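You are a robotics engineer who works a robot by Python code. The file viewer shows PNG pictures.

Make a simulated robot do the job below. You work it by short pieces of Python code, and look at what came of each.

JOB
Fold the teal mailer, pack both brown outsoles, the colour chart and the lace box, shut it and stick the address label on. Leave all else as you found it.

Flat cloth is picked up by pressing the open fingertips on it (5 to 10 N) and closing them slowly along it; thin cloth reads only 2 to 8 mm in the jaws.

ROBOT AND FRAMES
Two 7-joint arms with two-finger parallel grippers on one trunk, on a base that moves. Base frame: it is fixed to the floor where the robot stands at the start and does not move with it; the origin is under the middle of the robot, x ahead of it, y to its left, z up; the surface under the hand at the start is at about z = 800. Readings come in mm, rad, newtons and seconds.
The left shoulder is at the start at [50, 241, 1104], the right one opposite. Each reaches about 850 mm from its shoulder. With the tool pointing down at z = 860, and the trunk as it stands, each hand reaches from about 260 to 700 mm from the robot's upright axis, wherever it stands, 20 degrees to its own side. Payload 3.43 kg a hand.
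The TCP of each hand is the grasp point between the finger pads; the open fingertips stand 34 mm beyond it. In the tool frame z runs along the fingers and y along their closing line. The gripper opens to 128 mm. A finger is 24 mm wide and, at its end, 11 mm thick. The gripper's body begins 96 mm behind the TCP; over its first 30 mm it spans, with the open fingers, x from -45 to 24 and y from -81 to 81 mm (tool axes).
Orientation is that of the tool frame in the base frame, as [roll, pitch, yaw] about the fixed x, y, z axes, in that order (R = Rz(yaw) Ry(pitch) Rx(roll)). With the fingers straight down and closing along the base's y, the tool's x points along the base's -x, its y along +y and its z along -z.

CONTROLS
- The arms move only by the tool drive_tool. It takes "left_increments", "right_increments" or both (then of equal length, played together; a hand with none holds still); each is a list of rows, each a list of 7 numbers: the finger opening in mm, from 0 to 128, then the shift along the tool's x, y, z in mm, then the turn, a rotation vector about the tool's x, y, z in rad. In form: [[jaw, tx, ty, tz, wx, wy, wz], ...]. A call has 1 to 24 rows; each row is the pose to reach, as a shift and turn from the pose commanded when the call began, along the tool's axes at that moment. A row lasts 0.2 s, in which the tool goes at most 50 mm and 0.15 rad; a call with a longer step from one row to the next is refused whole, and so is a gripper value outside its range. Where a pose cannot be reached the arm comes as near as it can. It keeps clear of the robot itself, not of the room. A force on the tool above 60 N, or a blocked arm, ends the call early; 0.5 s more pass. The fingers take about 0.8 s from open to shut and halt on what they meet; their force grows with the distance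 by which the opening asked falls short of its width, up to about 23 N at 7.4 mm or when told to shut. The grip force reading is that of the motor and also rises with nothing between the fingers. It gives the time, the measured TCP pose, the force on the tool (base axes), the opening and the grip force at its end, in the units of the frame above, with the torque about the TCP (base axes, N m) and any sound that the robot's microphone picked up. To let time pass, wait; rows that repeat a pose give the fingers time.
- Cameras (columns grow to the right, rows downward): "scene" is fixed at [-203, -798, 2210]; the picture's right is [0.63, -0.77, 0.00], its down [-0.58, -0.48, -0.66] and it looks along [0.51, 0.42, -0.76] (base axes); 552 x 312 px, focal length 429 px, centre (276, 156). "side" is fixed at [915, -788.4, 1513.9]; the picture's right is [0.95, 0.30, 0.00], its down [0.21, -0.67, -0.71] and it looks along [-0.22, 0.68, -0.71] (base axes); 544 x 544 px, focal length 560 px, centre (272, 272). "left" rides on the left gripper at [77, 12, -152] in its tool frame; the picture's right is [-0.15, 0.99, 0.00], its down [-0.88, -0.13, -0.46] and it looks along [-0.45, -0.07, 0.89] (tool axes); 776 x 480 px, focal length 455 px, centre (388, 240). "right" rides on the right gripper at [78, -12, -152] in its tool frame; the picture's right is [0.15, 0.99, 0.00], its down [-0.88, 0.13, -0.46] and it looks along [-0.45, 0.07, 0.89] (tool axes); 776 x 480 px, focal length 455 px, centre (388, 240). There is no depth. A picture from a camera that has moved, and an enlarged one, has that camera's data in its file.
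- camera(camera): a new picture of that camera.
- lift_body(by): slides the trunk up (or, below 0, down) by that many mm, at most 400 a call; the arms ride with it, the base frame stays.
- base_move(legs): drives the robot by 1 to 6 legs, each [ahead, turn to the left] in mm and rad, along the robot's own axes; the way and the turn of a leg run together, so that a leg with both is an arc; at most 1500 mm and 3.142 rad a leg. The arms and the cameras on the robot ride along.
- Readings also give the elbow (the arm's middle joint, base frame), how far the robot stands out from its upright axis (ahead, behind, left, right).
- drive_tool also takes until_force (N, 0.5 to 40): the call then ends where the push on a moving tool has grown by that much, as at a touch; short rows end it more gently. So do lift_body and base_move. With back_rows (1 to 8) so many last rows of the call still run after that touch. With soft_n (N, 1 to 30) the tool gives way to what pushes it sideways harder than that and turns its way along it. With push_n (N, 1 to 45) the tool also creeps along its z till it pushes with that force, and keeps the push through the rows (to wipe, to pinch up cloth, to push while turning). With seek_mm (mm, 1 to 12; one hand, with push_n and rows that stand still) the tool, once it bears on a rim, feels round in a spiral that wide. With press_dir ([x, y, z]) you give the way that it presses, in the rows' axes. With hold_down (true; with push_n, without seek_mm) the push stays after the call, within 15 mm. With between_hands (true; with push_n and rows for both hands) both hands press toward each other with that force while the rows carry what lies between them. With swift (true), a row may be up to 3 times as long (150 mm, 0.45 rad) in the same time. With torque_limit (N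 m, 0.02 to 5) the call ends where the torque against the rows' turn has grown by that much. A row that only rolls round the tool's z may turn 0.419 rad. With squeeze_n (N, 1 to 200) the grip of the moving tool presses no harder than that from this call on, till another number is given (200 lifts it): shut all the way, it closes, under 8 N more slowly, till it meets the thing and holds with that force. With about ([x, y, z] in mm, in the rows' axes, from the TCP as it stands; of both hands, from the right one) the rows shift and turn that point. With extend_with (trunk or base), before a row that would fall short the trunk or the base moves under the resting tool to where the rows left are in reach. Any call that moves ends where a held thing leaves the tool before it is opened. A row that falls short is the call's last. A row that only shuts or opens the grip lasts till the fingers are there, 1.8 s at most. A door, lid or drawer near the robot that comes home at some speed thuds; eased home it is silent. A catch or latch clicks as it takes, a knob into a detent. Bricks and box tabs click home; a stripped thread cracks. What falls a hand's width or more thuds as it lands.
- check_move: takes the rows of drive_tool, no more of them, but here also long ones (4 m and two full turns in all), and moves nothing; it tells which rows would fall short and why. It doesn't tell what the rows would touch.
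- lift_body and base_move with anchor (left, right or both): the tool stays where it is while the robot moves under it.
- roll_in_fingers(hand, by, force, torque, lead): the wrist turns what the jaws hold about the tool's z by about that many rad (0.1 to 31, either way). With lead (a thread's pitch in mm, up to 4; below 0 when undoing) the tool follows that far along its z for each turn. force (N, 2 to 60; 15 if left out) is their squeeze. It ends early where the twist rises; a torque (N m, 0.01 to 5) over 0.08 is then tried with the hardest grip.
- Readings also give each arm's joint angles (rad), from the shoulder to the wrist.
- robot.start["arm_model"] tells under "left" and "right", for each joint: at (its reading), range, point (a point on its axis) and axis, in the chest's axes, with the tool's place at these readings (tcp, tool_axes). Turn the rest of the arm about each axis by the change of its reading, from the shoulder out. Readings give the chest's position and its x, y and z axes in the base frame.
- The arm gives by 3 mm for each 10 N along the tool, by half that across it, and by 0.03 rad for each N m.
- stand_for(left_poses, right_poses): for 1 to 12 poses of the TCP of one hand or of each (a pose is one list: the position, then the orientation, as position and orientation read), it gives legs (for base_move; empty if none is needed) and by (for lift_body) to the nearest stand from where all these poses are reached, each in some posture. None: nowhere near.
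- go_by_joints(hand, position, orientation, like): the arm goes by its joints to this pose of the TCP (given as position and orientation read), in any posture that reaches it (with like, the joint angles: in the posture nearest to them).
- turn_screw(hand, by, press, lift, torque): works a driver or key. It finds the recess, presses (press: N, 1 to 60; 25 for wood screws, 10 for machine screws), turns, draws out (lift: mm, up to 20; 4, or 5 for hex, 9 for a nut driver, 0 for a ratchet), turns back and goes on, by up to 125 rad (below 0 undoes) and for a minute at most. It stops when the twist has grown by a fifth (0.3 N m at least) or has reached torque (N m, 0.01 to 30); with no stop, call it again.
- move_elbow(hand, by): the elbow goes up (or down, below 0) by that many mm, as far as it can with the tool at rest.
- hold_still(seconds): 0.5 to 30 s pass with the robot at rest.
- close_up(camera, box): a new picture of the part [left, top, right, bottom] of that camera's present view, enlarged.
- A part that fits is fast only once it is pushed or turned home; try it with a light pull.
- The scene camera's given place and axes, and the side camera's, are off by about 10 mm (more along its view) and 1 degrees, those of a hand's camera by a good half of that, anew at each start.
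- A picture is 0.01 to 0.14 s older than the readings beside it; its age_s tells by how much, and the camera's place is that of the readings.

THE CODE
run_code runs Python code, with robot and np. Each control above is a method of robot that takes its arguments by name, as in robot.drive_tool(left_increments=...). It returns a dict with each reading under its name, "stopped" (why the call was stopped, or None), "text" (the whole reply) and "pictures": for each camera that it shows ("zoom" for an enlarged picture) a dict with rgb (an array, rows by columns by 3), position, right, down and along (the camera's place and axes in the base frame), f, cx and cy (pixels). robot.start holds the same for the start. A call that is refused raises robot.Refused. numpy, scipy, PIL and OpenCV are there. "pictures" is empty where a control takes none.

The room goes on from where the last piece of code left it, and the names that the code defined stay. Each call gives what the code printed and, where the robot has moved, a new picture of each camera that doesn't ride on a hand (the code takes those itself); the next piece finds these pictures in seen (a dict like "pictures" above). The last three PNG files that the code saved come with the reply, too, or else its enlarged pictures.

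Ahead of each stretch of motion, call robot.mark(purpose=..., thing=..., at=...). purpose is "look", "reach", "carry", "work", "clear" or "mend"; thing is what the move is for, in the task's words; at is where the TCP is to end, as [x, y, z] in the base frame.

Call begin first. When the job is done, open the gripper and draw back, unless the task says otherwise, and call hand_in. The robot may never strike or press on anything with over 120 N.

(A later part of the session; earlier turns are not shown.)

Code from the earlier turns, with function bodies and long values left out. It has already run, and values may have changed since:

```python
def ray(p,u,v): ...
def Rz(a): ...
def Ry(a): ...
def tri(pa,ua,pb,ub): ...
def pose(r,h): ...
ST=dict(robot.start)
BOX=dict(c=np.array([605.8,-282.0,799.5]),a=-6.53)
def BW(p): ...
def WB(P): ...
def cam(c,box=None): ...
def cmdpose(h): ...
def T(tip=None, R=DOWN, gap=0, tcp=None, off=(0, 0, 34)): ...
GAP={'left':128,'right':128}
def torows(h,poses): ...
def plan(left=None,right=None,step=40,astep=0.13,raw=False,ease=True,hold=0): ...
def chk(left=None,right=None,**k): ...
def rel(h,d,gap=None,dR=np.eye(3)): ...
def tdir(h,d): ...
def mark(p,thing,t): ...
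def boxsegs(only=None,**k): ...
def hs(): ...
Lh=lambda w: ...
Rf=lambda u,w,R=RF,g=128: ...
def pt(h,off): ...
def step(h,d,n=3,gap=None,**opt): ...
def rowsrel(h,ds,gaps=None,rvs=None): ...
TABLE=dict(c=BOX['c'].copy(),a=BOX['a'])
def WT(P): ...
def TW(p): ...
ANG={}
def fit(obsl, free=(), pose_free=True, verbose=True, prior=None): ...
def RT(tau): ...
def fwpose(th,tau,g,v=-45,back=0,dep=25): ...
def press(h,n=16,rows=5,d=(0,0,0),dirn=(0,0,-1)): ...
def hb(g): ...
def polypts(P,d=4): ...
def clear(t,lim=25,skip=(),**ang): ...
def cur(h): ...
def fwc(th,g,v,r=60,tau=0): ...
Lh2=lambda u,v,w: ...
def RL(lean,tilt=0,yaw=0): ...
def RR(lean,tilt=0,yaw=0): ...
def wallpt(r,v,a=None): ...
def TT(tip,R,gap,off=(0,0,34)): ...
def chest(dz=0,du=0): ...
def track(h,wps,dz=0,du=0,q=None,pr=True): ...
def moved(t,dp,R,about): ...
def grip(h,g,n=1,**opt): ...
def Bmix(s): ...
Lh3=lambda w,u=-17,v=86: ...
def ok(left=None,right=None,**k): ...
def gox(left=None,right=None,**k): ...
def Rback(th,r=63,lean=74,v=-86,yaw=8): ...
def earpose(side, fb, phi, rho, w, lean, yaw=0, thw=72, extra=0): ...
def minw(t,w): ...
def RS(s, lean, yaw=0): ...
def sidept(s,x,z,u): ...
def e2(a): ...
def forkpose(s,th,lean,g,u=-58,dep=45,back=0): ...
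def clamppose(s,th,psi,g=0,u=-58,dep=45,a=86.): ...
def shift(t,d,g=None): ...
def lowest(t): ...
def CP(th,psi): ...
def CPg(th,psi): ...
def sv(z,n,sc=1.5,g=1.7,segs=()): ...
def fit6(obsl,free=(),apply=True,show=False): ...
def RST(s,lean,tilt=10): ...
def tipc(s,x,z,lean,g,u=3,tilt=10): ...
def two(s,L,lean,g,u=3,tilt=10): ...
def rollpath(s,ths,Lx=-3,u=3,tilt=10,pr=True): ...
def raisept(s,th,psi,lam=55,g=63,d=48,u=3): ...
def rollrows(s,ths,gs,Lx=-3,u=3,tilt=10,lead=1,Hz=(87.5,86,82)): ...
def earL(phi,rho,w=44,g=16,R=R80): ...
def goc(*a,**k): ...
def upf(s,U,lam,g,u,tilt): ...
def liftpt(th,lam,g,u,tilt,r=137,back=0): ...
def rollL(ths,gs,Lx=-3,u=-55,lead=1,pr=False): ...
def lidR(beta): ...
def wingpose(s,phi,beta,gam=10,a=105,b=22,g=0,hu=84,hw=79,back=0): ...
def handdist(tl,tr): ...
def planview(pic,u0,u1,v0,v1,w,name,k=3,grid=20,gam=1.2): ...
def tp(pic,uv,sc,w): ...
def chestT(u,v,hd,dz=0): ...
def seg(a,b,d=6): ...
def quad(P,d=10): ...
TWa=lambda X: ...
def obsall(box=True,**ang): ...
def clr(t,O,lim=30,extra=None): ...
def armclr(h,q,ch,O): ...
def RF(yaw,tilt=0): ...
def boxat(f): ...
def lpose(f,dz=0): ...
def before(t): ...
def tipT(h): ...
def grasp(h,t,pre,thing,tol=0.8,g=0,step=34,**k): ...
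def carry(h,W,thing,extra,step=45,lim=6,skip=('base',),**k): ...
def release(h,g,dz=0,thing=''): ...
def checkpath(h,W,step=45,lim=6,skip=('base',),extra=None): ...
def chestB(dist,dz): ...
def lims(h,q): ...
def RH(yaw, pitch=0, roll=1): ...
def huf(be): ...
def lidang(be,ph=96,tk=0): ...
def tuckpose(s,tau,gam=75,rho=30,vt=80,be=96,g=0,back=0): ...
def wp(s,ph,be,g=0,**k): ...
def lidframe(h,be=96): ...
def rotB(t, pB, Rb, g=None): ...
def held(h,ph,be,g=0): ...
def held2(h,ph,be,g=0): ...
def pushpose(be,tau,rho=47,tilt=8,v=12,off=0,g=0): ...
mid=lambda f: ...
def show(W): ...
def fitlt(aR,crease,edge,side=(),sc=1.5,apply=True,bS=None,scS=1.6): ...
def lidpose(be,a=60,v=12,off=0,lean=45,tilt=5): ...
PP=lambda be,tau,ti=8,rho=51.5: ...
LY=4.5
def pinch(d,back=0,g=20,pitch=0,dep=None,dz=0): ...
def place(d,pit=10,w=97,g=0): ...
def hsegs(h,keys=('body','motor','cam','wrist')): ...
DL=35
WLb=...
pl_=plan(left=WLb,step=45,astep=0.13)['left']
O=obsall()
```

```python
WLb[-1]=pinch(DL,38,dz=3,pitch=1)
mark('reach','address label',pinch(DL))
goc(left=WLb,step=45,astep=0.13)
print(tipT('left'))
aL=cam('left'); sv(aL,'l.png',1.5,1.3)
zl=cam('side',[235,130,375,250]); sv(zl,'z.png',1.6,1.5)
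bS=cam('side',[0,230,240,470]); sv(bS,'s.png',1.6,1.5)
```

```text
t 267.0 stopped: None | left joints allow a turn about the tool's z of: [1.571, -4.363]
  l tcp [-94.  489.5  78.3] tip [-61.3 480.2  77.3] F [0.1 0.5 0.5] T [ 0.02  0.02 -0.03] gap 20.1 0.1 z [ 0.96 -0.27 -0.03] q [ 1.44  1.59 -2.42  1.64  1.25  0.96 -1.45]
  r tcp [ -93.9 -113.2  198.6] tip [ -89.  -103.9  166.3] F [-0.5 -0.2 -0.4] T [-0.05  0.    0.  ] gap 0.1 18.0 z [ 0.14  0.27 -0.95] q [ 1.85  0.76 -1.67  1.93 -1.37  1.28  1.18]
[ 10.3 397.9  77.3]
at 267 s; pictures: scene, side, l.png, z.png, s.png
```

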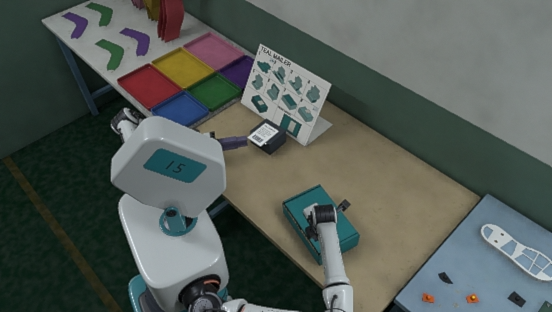

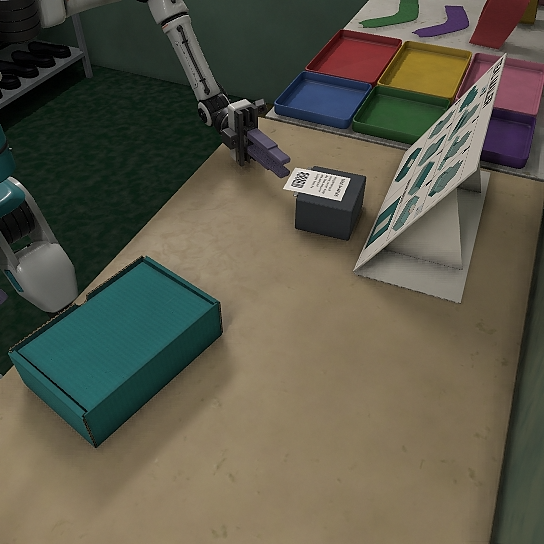

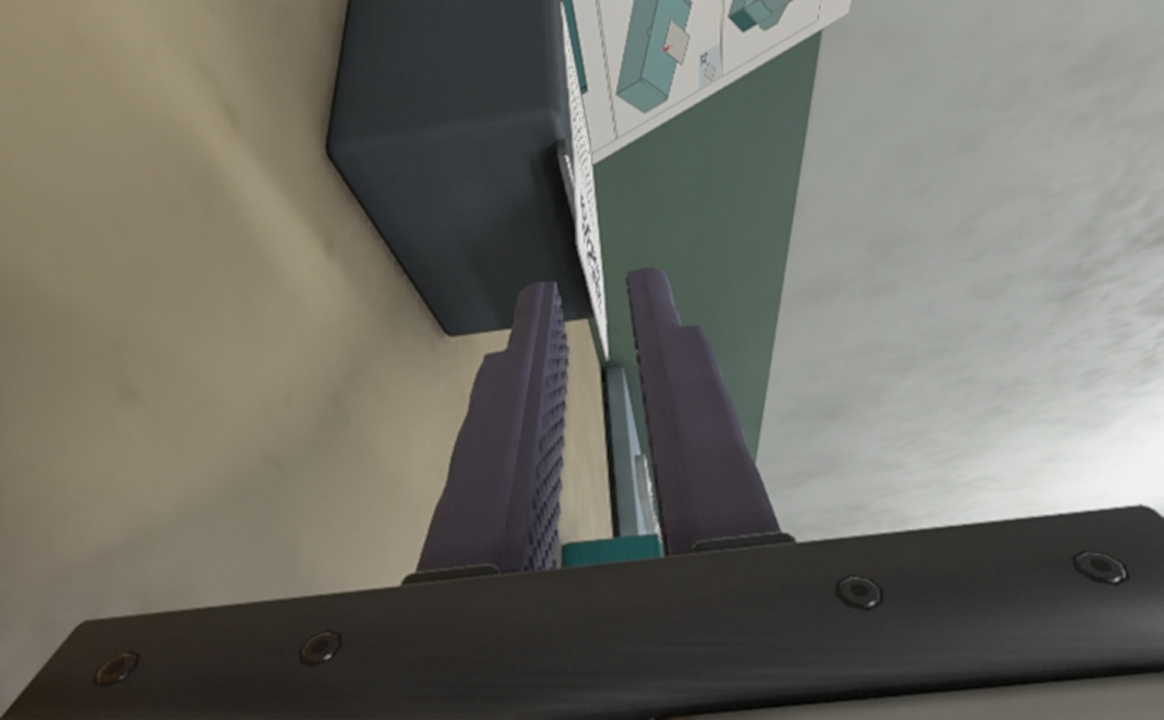

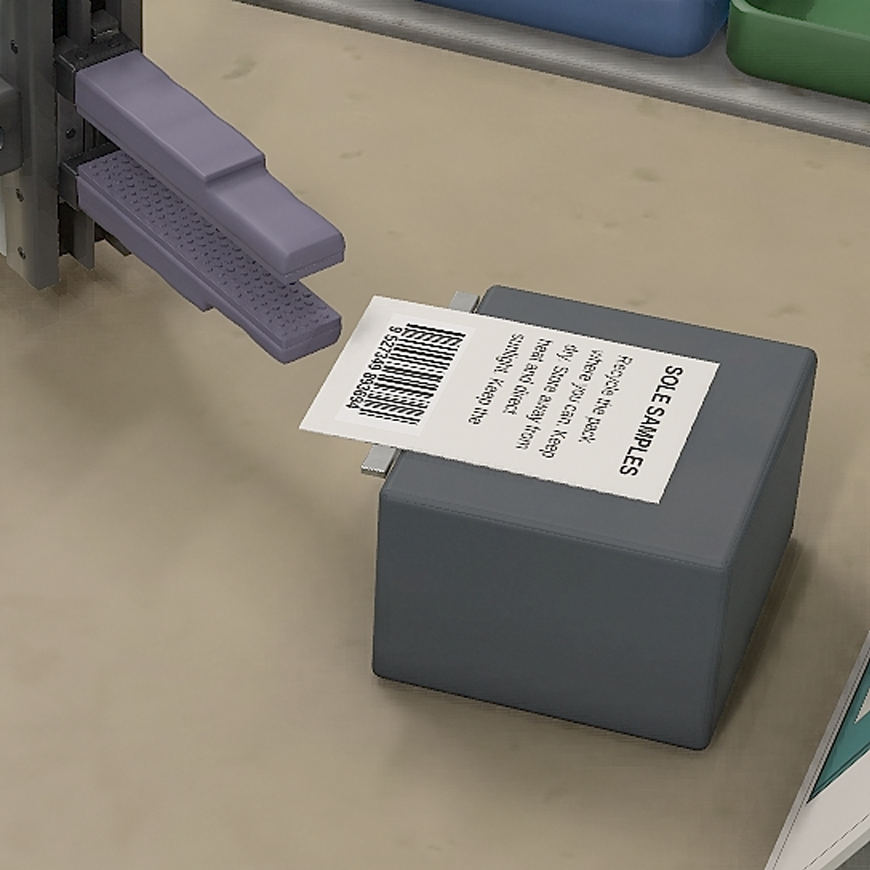

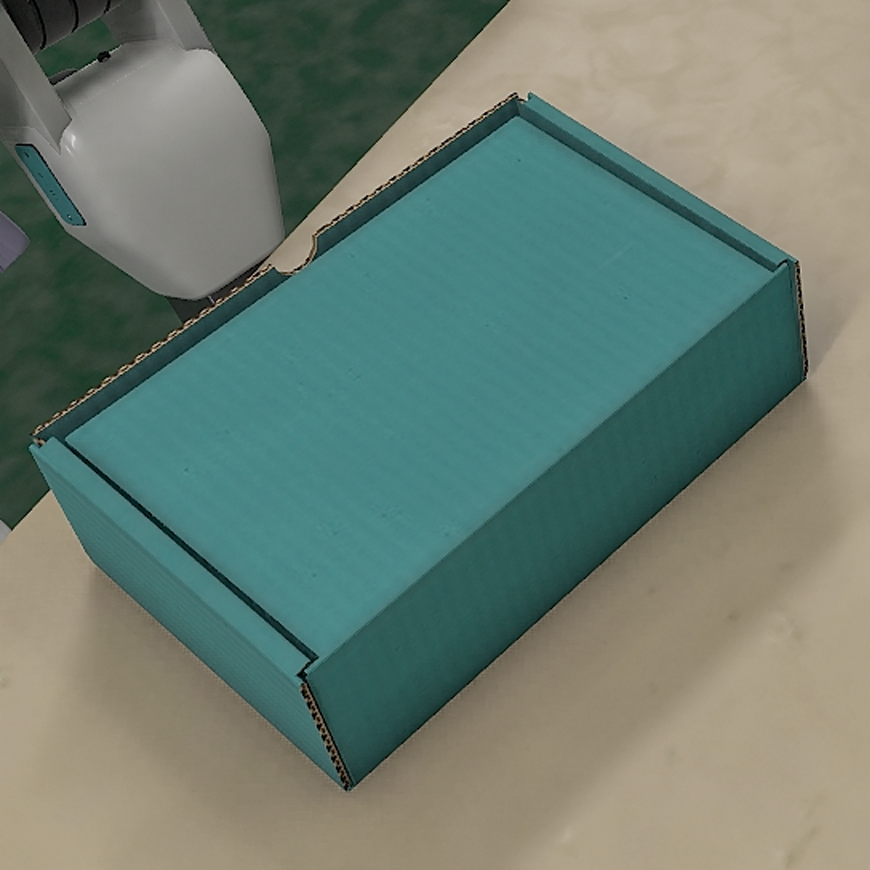

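```python
zL=cam('left',[310,70,470,260]); 
P,R=pose(ST,'left')
S=[]
for y in(-10,10):
    C=[P+R@np.array(c) for c in[(-12,y,0),(-12,y,34),(12,y,34),(12,y,0)]]; S+=[(C[i],C[i+1]) for i in range(3)]
lab=[(31.8,334.6),(26,410),(139,418.9),(145,343.8)]
S2=[(TW((*lab[i-1],73)),TW((*lab[i],73))) for i in range(4)]
sv(zL,'l.png',2,1.5,S+S2); sv(zL,'l0.png',2,1.5)
sv(zl,'z.png',1.6,1.5,S+S2)
```

```text
at 267 s; pictures: l.png, l0.png, z.png
```

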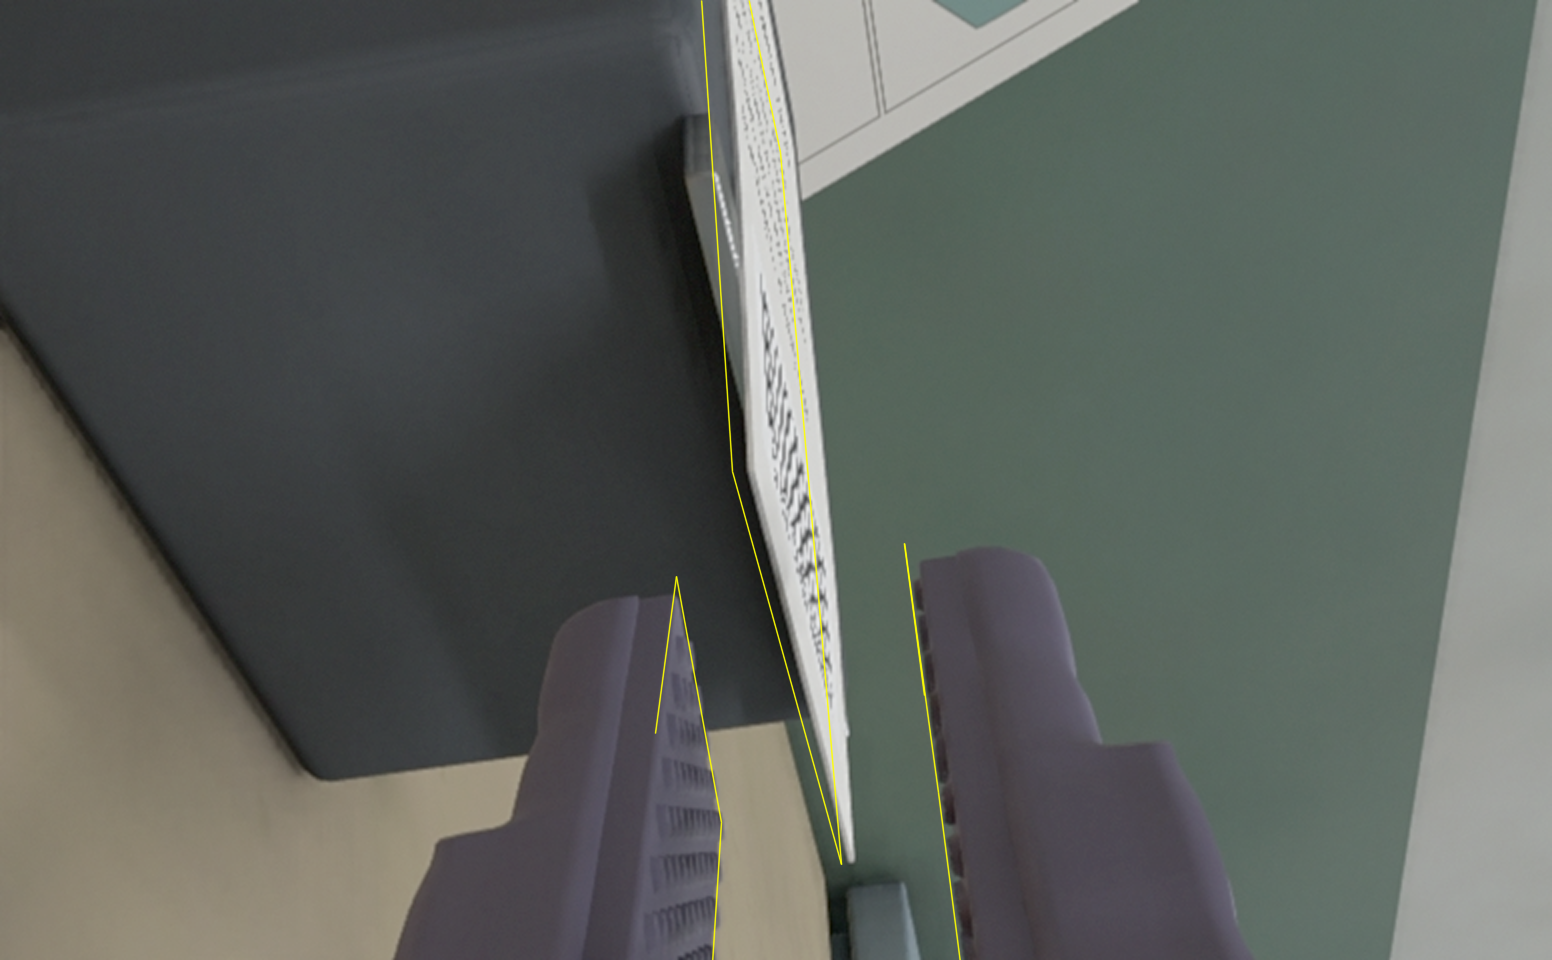

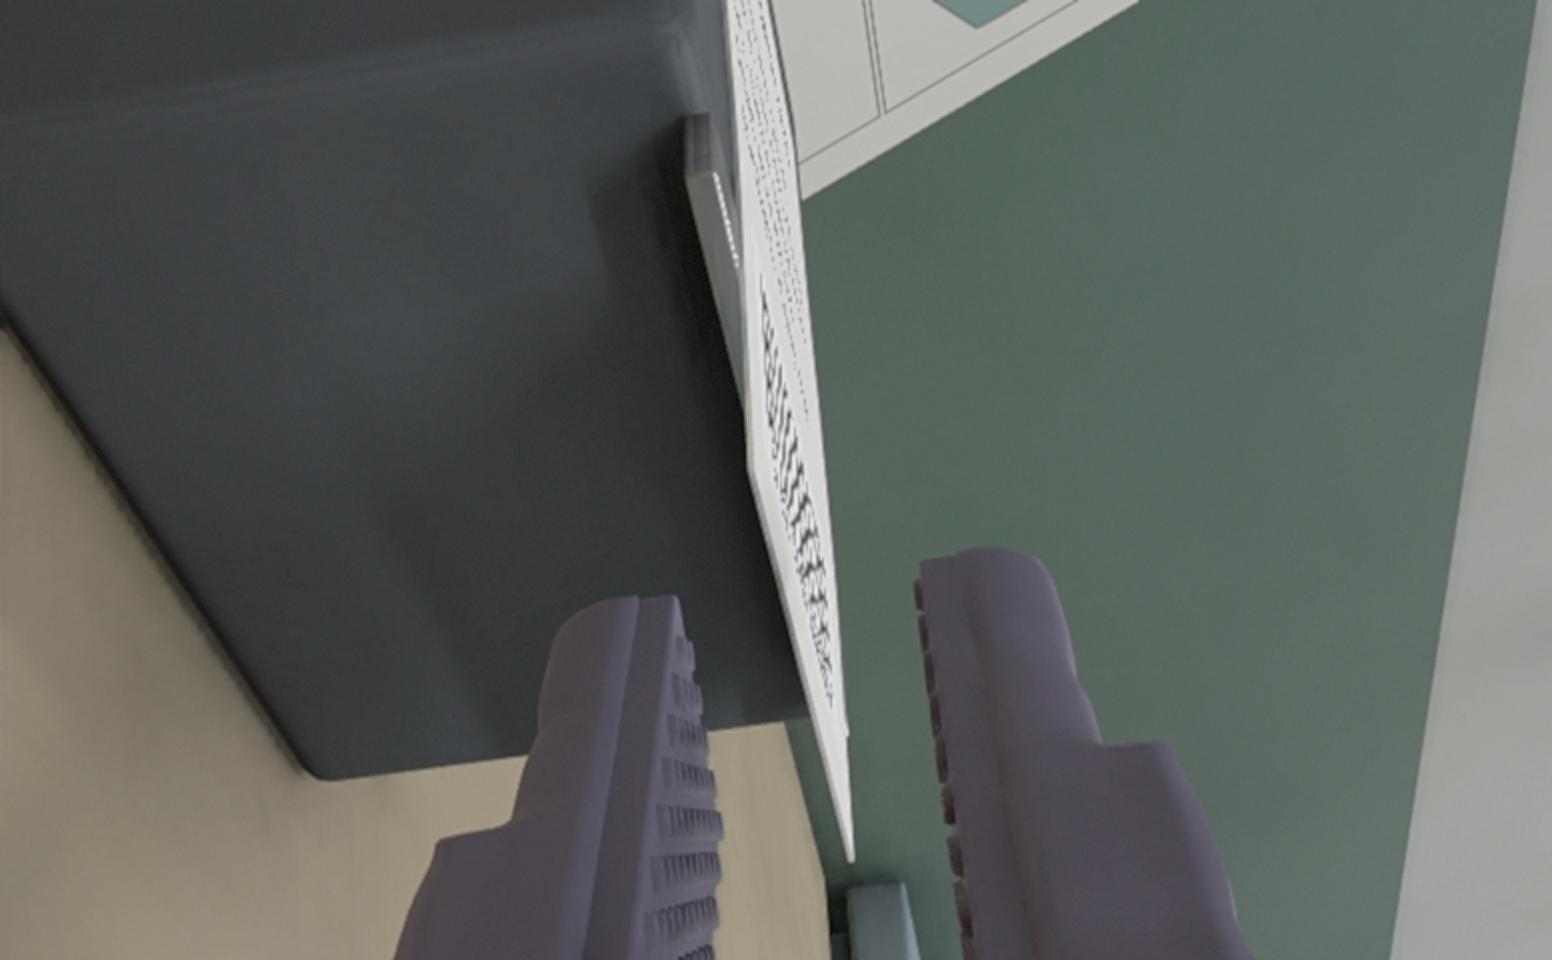

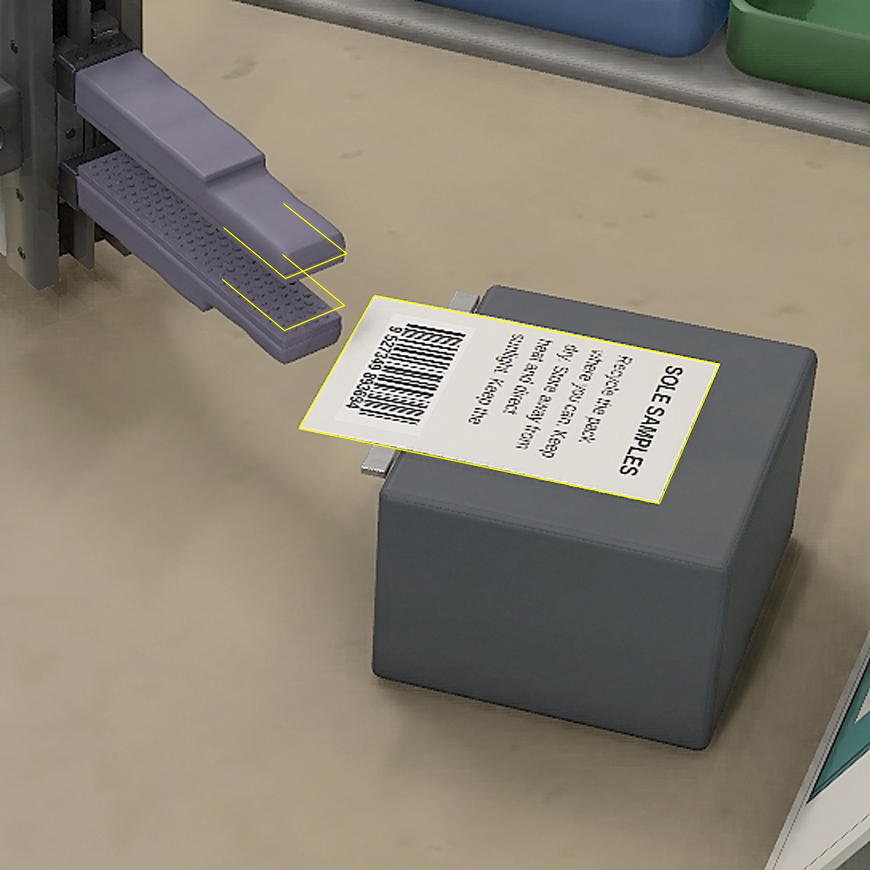

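```python
for a_,b_ in(((749,468),(374,296)),((851,861),(300,428))):
    X,e=tri(zL,np.array(a_)/2,zl,np.array(b_)/1.6); print(WT(X).round(1),round(e,1))
LE=np.array([28.9,374.0,74.7])
tpn=pinch(DL,pitch=0.3)
mark('reach','address label',tpn)
goc(left=[tpn],step=16)
print(tipT('left'))
grip('left',0)
aL=cam('left',[290,70,490,260]); sv(aL,'l.png',1.5,1.5)
zl=cam('side',[235,130,375,250]); sv(zl,'z.png',1.6,1.5)
```

```text
[ 26.9 408.4  74.1] 0.9
[ 32.8 333.3  74.1] 0.1
t 268.2 stopped: None | left joints allow a turn about the tool's z of: [1.396, -4.538]
  l tcp [-58.7 474.6  76.4] tip [-26.  465.3  76.3] F [0.5 0.2 0.1] T [-0.02 -0.02  0.  ] gap 20.1 0.1 z [ 0.96 -0.28 -0.  ] q [ 1.39  1.48 -2.37  1.6   1.37  0.98 -1.5 ]
  r tcp [ -93.9 -113.2  198.7] tip [ -89.  -103.8  166.4] F [ 0.2 -0.3 -0.5] T [0.02 0.03 0.01] gap 0.1 18.3 z [ 0.14  0.28 -0.95] q [ 1.85  0.76 -1.66  1.92 -1.36  1.28  1.18]
[ 40.6 374.5  76.3]
t 269.0 stopped: None | left joints allow a turn about the tool's z of: [1.396, -4.538]
  l tcp [-58.6 474.8  76.4] tip [-26.  465.4  76.3] F [-0.7 -0.1 -1.3] T [-0.02 -0.03 -0.02] gap 0.3 22.8 z [ 0.96 -0.28 -0.  ] q [ 1.39  1.48 -2.37  1.59  1.37  0.98 -1.49]
  r tcp [ -94.  -113.1  198.5] tip [ -89.1 -103.9  166.2] F [ 0.1  0.  -0.7] T [ 0.   -0.03  0.  ] gap 0.1 18.2 z [ 0.14  0.27 -0.95] q [ 1.85  0.76 -1.66  1.92 -1.36  1.28  1.18]
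at 269 s; pictures: scene, side, l.png, z.png
```

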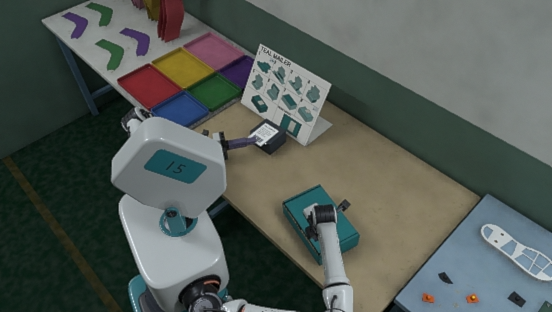

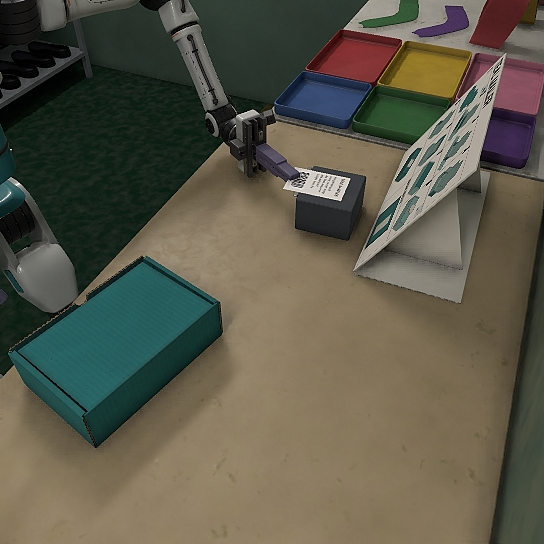

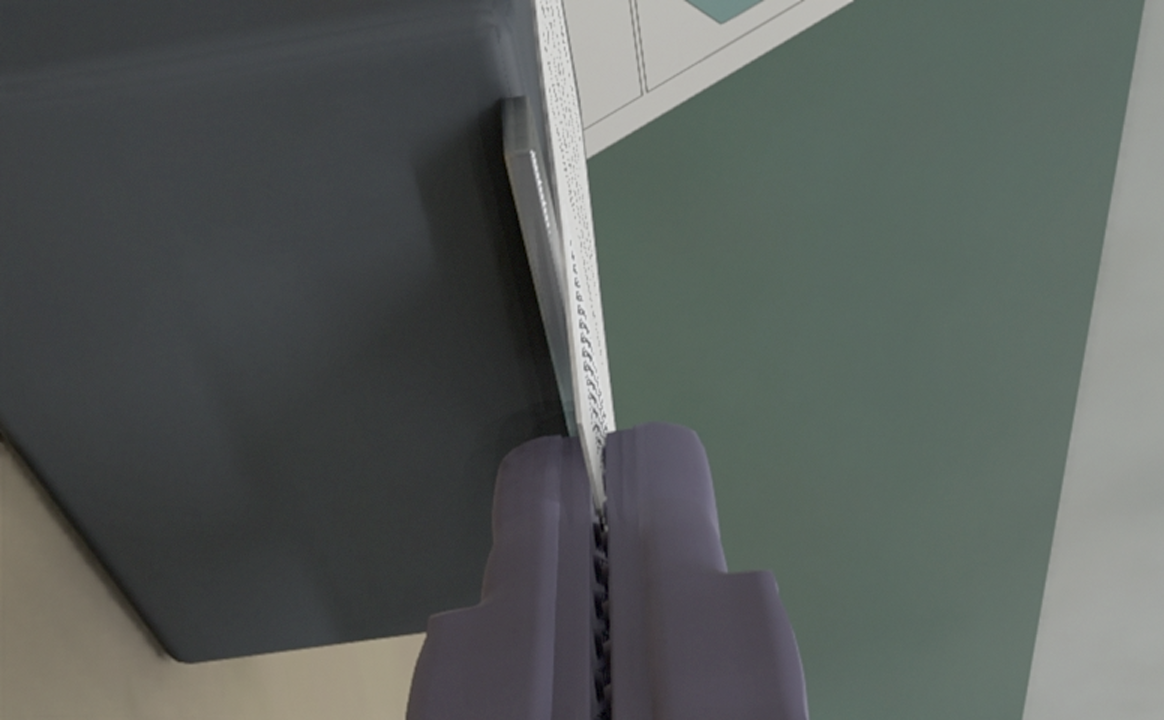

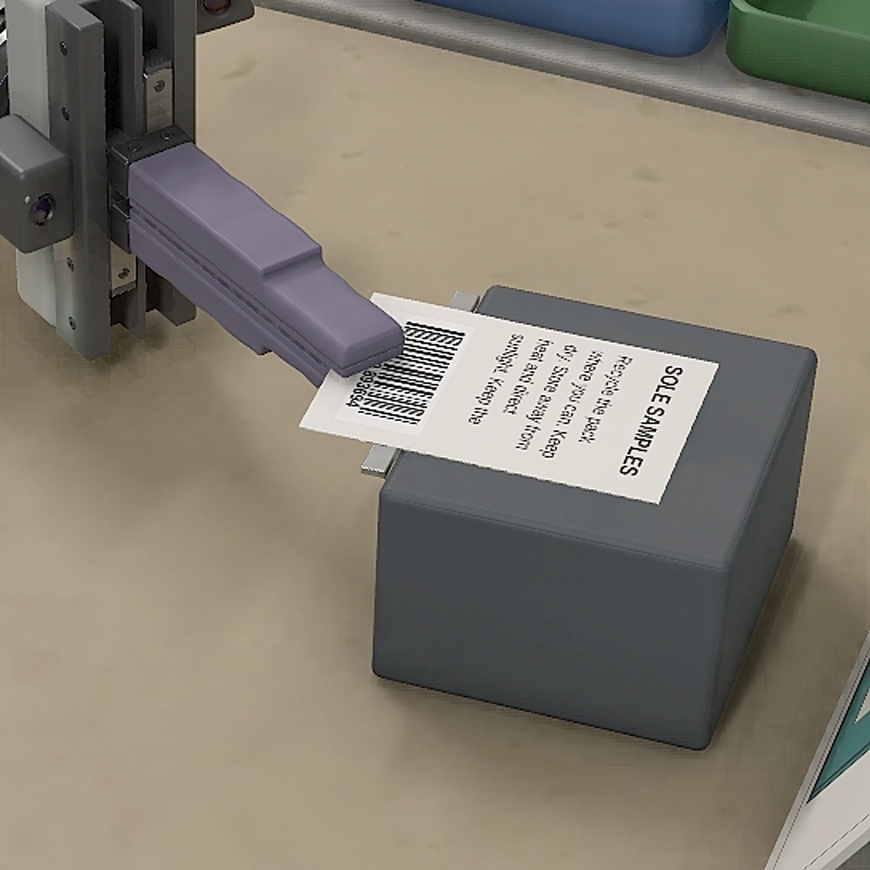

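```python
P,R=pose(ST,'left')
LAB0=np.array([TW((*p,75.5)) for p in[(32.4,333.8),(26.6,409),(139.5,417.9),(145.3,342.8)]])
LABT=(LAB0-P)@R; print(LABT.round(1))
def relT(h,d,g=None):
    P,R=cmdpose(h); return (P+Rz(TABLE['a'])@np.array(d,float),R,GAP[h] if g is None else g)
W=[relT('left',d) for d in[(-2,0,3),(-7,-1,9),(-16,-3,19),(-28,-8,32),(-38,-18,44)]]
mark('carry','address label',W[-1])
goc(left=W,raw=True)
aL=cam('left'); sv(aL,'l.png',1.5,1.5)
P,R=pose(ST,'left'); C=LABT@R.T+P
zl=cam('side',[225,115,375,250]); sv(zl,'z.png',1.6,1.5,[(C[i-1],C[i]) for i in range(4)])
```

```text
[[-39.3  -0.8  47.7]
 [ 22.4  -0.9   4.3]
 [ 87.8  -0.8  96.7]
 [ 26.2  -0.6 140.1]]
t 270.5 stopped: None | left joints allow a turn about the tool's z of: [1.396, -4.538]
  l tcp [-90.9 445.7 119. ] tip [-58.2 436.4 118.8] F [ 0.2 -1.1 -0.2] T [ 0.   -0.01 -0.02] gap 0.3 23.0 z [ 0.96 -0.27 -0.01] q [ 1.43  1.69 -2.28  1.86  1.3   0.81 -1.59]
  r tcp [ -94.  -113.2  198.2] tip [ -89.1 -104.   165.9] F [-0.5 -0.4  0. ] T [ 0.01  0.   -0.03] gap 0.1 18.3 z [ 0.14  0.27 -0.95] q [ 1.85  0.76 -1.67  1.93 -1.37  1.27  1.18]
at 270 s; pictures: scene, side, l.png, z.png
```

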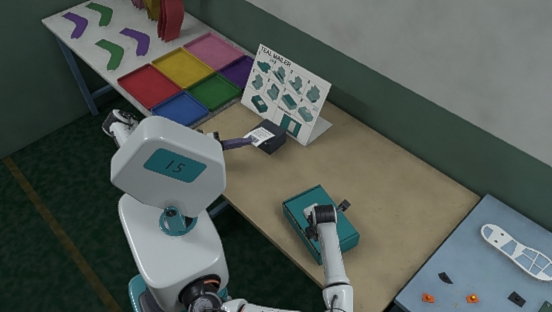

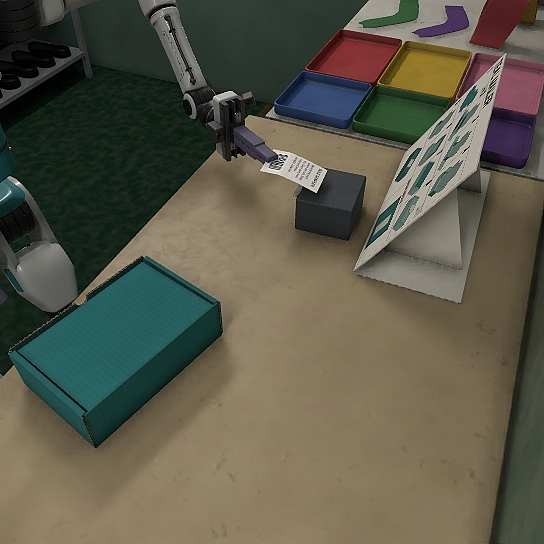

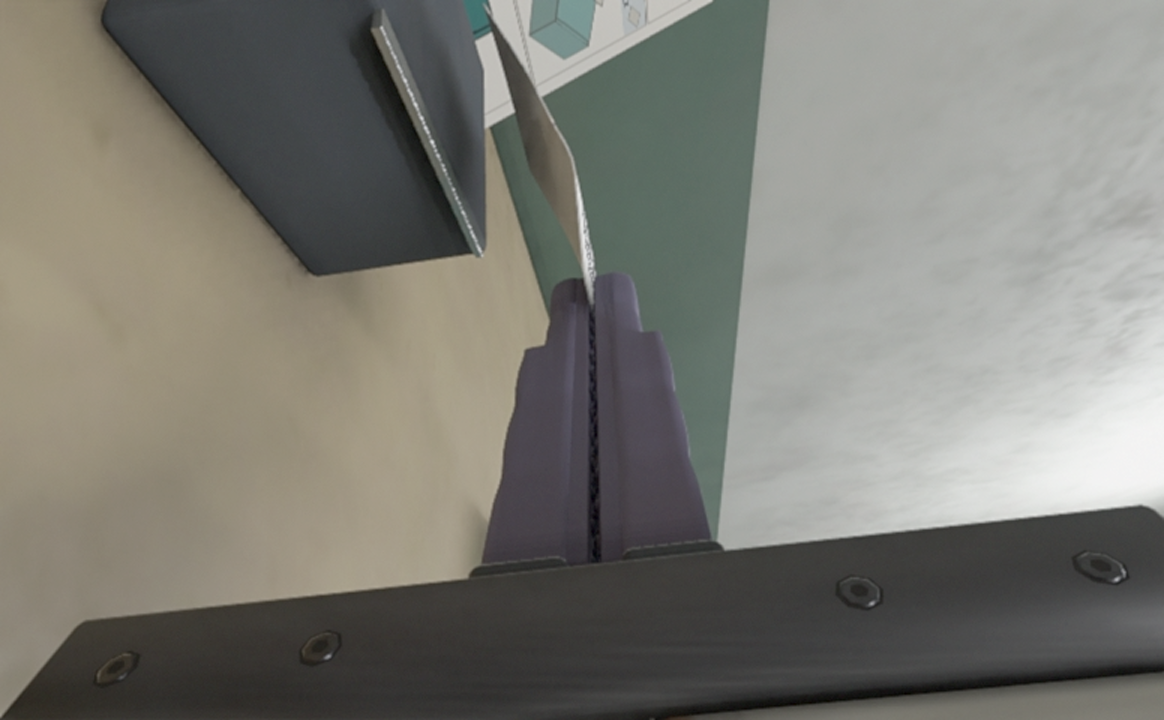

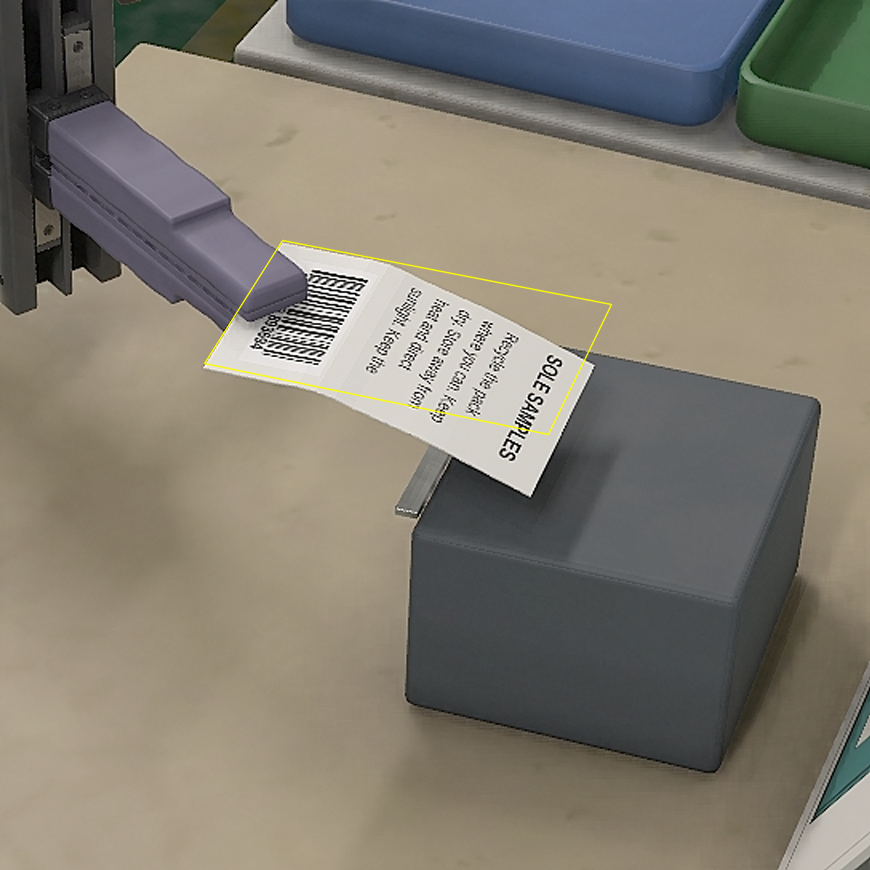

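```python
aR=cam('right'); bS=cam('side',[0,230,240,470])
sv(aR,'r.png',1.5,1.3,boxsegs(only=('lid','front'),**dict(ANG,lid=92)))
fit6([(bS,1.6,[((348,790),'back',0),((805,378),'back',3),((304,675),'back',1),((793,262),'back',2),((33,437),'front',1),((517,95),'front',2),((68,440),'lid',1),((519,117),'lid',2)])],free=('lid',),apply=True,show=True)
sv(aR,'r2.png',1.5,1.3,boxsegs(only=('lid','front'),**ANG))
P,R=pose(ST,'left')
for uv,i in(((531,495),3),((594,366),2)):
    # far corners: intersect the side ray with the vertical plane along that label edge
    o,d=ray(zl,uv[0]/1.6,uv[1]/1.6); C=LABT@R.T+P; n=np.cross(C[3]-C[0],[0,0,1]); X=o+d*((C[i]-o)@n)/(d@n); print('droop',(Rz(TABLE['a']+LY).T@(X-C[i])).round(1))
```

```text
box [ 545.5 -357.7] yaw -21.24 table [-51.3 -82.    0. ] dz,roll,pitch [ 4.8 -0.3 -0.2] {'lid': 91.4} res 1.6 0.83
side back 0 [ 1.6 -1.6]
side back 3 [-1.2  0.9]
side back 1 [0.  0.1]
side back 2 [-0.9 -0.1]
side front 1 [-0.8  0.6]
side front 2 [ 1. -0.]
side lid 1 [-1.3  0.8]
side lid 2 [ 1.6 -0.5]
droop [ -4.   -0.  -24.4]
droop [ -4.   -0.  -24.8]
at 270 s; pictures: r.png, r2.png
```

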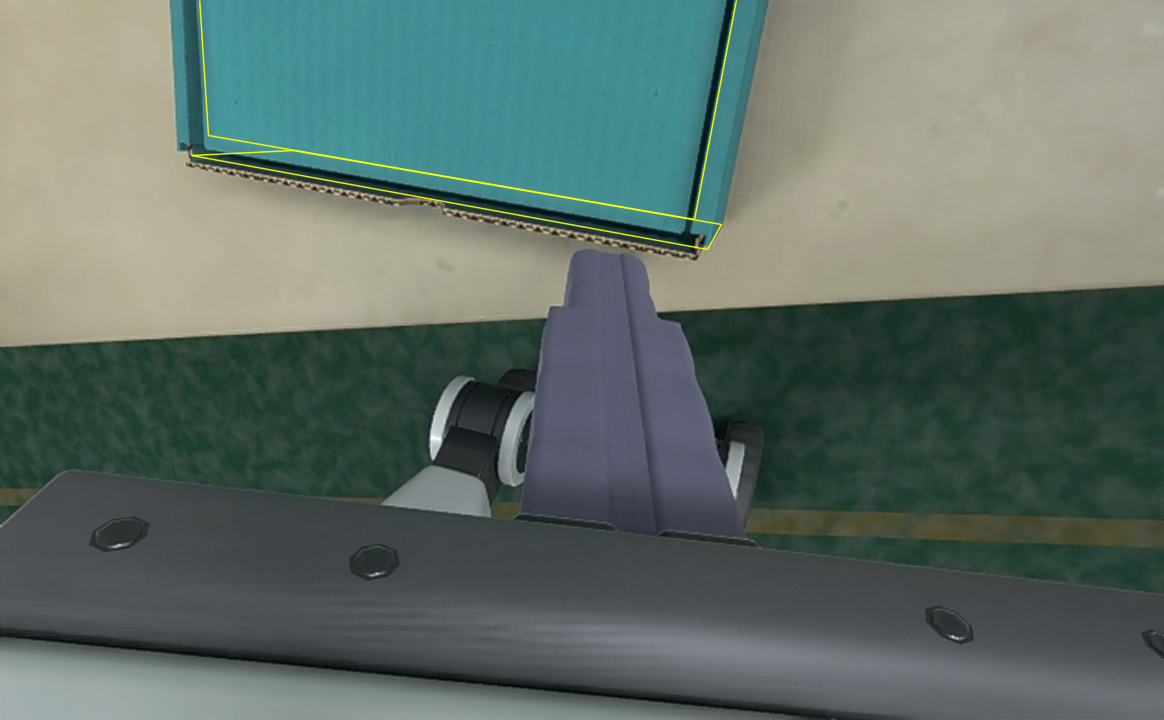

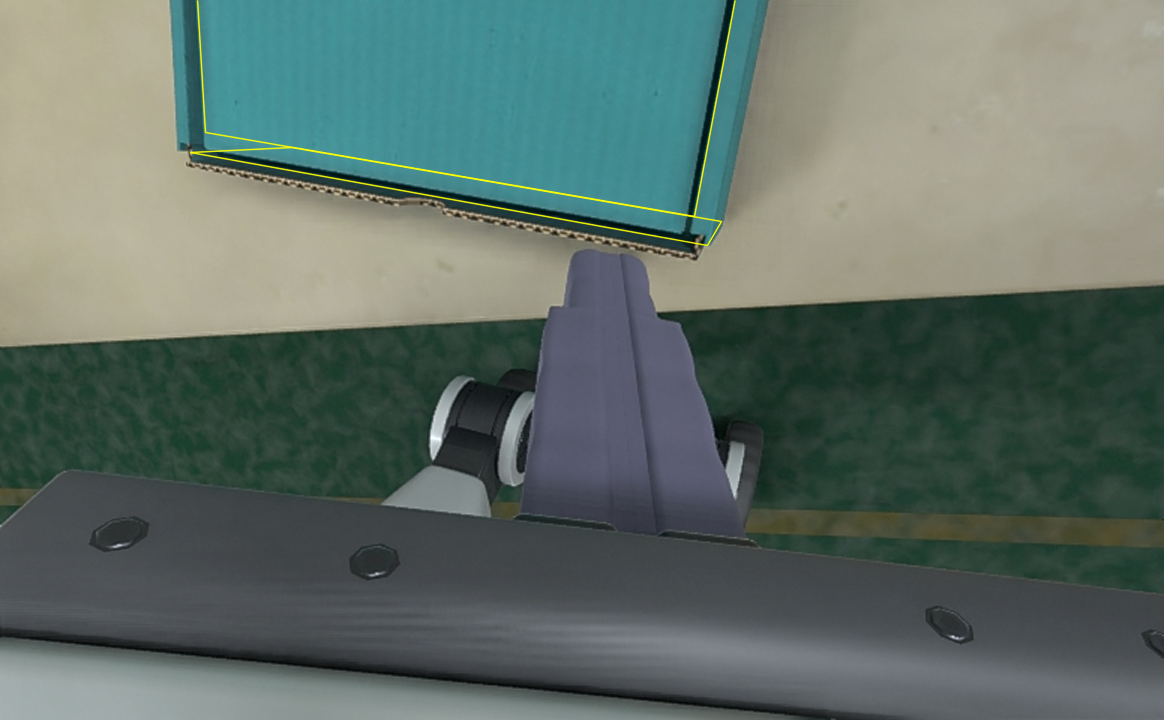

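```python
fit6([(bS,1.6,[((348,790),'back',0),((805,378),'back',3),((304,675),'back',1),((793,262),'back',2),((33,437),'front',1),((517,95),'front',2)]),(aR,1.5,[((188,161),'front',2),((697,256),'front',1)])],free=(),apply=True,show=True)
ANG['lid']=91.8
# label frame (origin: middle of near edge, x along its length) in the tool frame
ox=(LABT[0]+LABT[1])/2; ex=(LABT[3]+LABT[2])/2-ox; LEN=np.linalg.norm(ex); ex/=LEN; ey=LABT[1]-LABT[0]; ey-=ex*(ey@ex); ey/=np.linalg.norm(ey); RLab=np.c_[ex,ey,np.cross(ex,ey)]
print(LEN,RLab.round(2))
def lab(u,v,w,pit=8,yaw=0,g=0): return T((u,v,w),Rz(yaw)@Ry(pit)@RLab.T,g,off=ox)
WLc=[lab(-70,330,140,2,9),lab(-58,140,142,6,3),lab(-51,20,136),lab(-50,-18.5,127)]
hov=T((40,-50,150),RST(-1,8,8),28)
WRc=[T((-10,-85,170),RST(-1,14,8),28),hov]
plc=plan(left=WLc,right=WRc,step=45,astep=0.13); O=obsall(); O.pop('label')
for l,r in zip(plc['left'],plc['right']):
    far=l[0]+l[1]@(ox+RLab@np.array([LEN-4,0,-25])); print(WB(l[0]+34*l[1][:,2]).round(0),'far',WB(far).round(0),WT(far).round(0),clr(l,O,20)[:1],handdist(l,r)[0])
chk(left=WLc,right=WRc,step=45,astep=0.13)
fin=lab(-55,-18.5,98,g=8); print(clear(fin,15)); print(handdist(fin,T((38,-18.5,79),RF(0,2),28))[:3])
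```

```text
box [ 542.8 -354.2] yaw -21.51 table [-54.4 -78.9   0. ] dz,roll,pitch [-0.2  0.2 -0.2] {} res 2.6 1.03
side back 0 [ 1.5 -2.6]
side back 3 [-2.1  0.7]
side back 1 [-0.4 -0.2]
side back 2 [-2.2  0.3]
side front 1 [0.5 0.7]
side front 2 [1.  0.5]
right front 2 [-0.7 -1.3]
right front 1 [ 0.7 -0.6]
113.25419418282041 [[ 0.58  0.82  0.  ]
 [ 0.   -0.    1.  ]
 [ 0.82 -0.58 -0.  ]]
[-58. 404. 125.] far [ 36. 430.  98.] [ 92. 327.  98.] [] (486.2, 'f1', 'f2')
[-59. 359. 135.] far [ 37. 376. 107.] [ 79. 275. 107.] [] (433.7, 'f1', 'f2')
[-58. 314. 141.] far [ 38. 325. 111.] [ 67. 225. 111.] [] (382.2, 'f1', 'f2')
[-55. 269. 141.] far [ 41. 278. 109.] [ 57. 179. 109.] [] (331.7, 'f1', 'f2')
[-52. 224. 141.] far [ 43. 231. 108.] [ 47. 133. 108.] [] (281.8, 'f1', 'f2')
[-49. 180. 141.] far [ 46. 185. 107.] [ 38.  87. 107.] [] (232.5, 'f1', 'f2')
[-46. 135. 141.] far [ 48. 138. 105.] [ 28.  42. 105.] [] (182.5, 'f1', 'f2')
[-44.  91. 139.] far [ 50.  92. 102.] [ 18.  -4. 102.] [] (135.3, 'f1', 'f2')
[-41.  47. 137.] far [53. 45. 98.] [  8. -49.  98.] [] (94.2, 'f1', 'f2')
[-39.   3. 131.] far [54.  1. 92.] [ -2. -92.  92.] [] (69.1, 'f1', 'f2')
[-39. -16. 126.] far [ 55. -19.  87.] [  -6. -111.   87.] [] (63.1, 'f1', 'f2')
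11 rows: every row is in reach
[(6.2, 'front', 'r2'), (6.4, 'lid', 'f2'), (6.6, 'lid', 'r2'), (7.3, 'tuck', 'r2'), (11.2, 'front', 'f2'), (12.3, 'tuck', 'f2')]
[(56.6, 'f1', 'r2'), (59.5, 'f1', 'f2'), (62.2, 'f1', 'r1')]
at 270 s; pictures: scene, side
```

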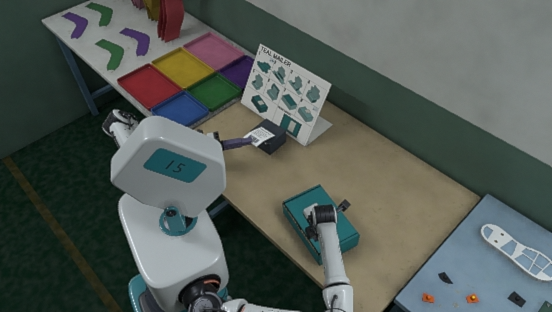

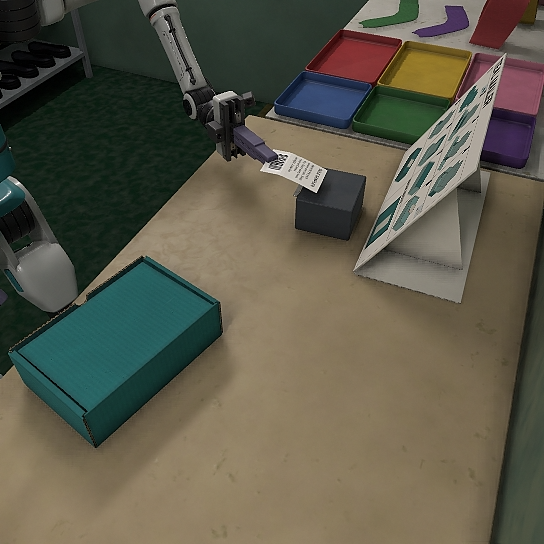

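```python
WLc=[lab(-70,330,142,2,9),lab(-58,140,146,6,3),lab(-51,20,140),lab(-50,-18.5,131)]
hov=T((40,-36,140),RST(-1,5,8),28)
WRc=[T((-10,-80,168),RST(-1,13,8),28),hov]
mark('carry','address label',lab(-55,-18.5,97))
goc(left=WLc,right=WRc,step=40,astep=0.13)
tgt=[(-57.5,-56.2),(-57.5,19.2),(55.7,19.2),(55.7,-56.2)]
lidw=lambda u:80.5-(82.3-u)*np.tan(np.radians(ANG['lid']-90))
ST_=[(BW((*tgt[i-1],lidw(tgt[i-1][0]))),BW((*tgt[i],lidw(tgt[i][0])))) for i in range(4)]
aR=cam('right'); sv(aR,'r.png',1.5,1.3,ST_+boxsegs(only=('lid',),**ANG))
bS=cam('side',[0,230,240,470]); sv(bS,'s.png',1.6,1.5,ST_)
aL=cam('left'); sv(aL,'l.png',1.5,1.5,ST_)
```

```text
t 273.6 stopped: None | left joints allow a turn about the tool's z of: [0.698, -6.283] / right joints allow a turn about the tool's z of: [2.094, -3.84]
  l tcp [-62.6   3.  135.3] tip [-35.1 -16.6 131.4] F [-0.8  0.7 -0.6] T [ 0.03 -0.01 -0.04] gap 0.3 22.8 z [ 0.81 -0.58 -0.12] q [ 1.33  0.68 -2.05  2.18  2.51  1.03 -2.69]
  r tcp [ 34.4 -37.1 174. ] tip [ 39.1 -34.2 140.4] F [ 0.   0.2 -0.1] T [-0.   -0.02  0.  ] gap 27.9 0.1 z [ 0.14  0.09 -0.99] q [ 1.77  0.19 -1.72  1.15 -1.41  1.4   0.95]
at 274 s; pictures: scene, side, r.png, s.png, l.png
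```

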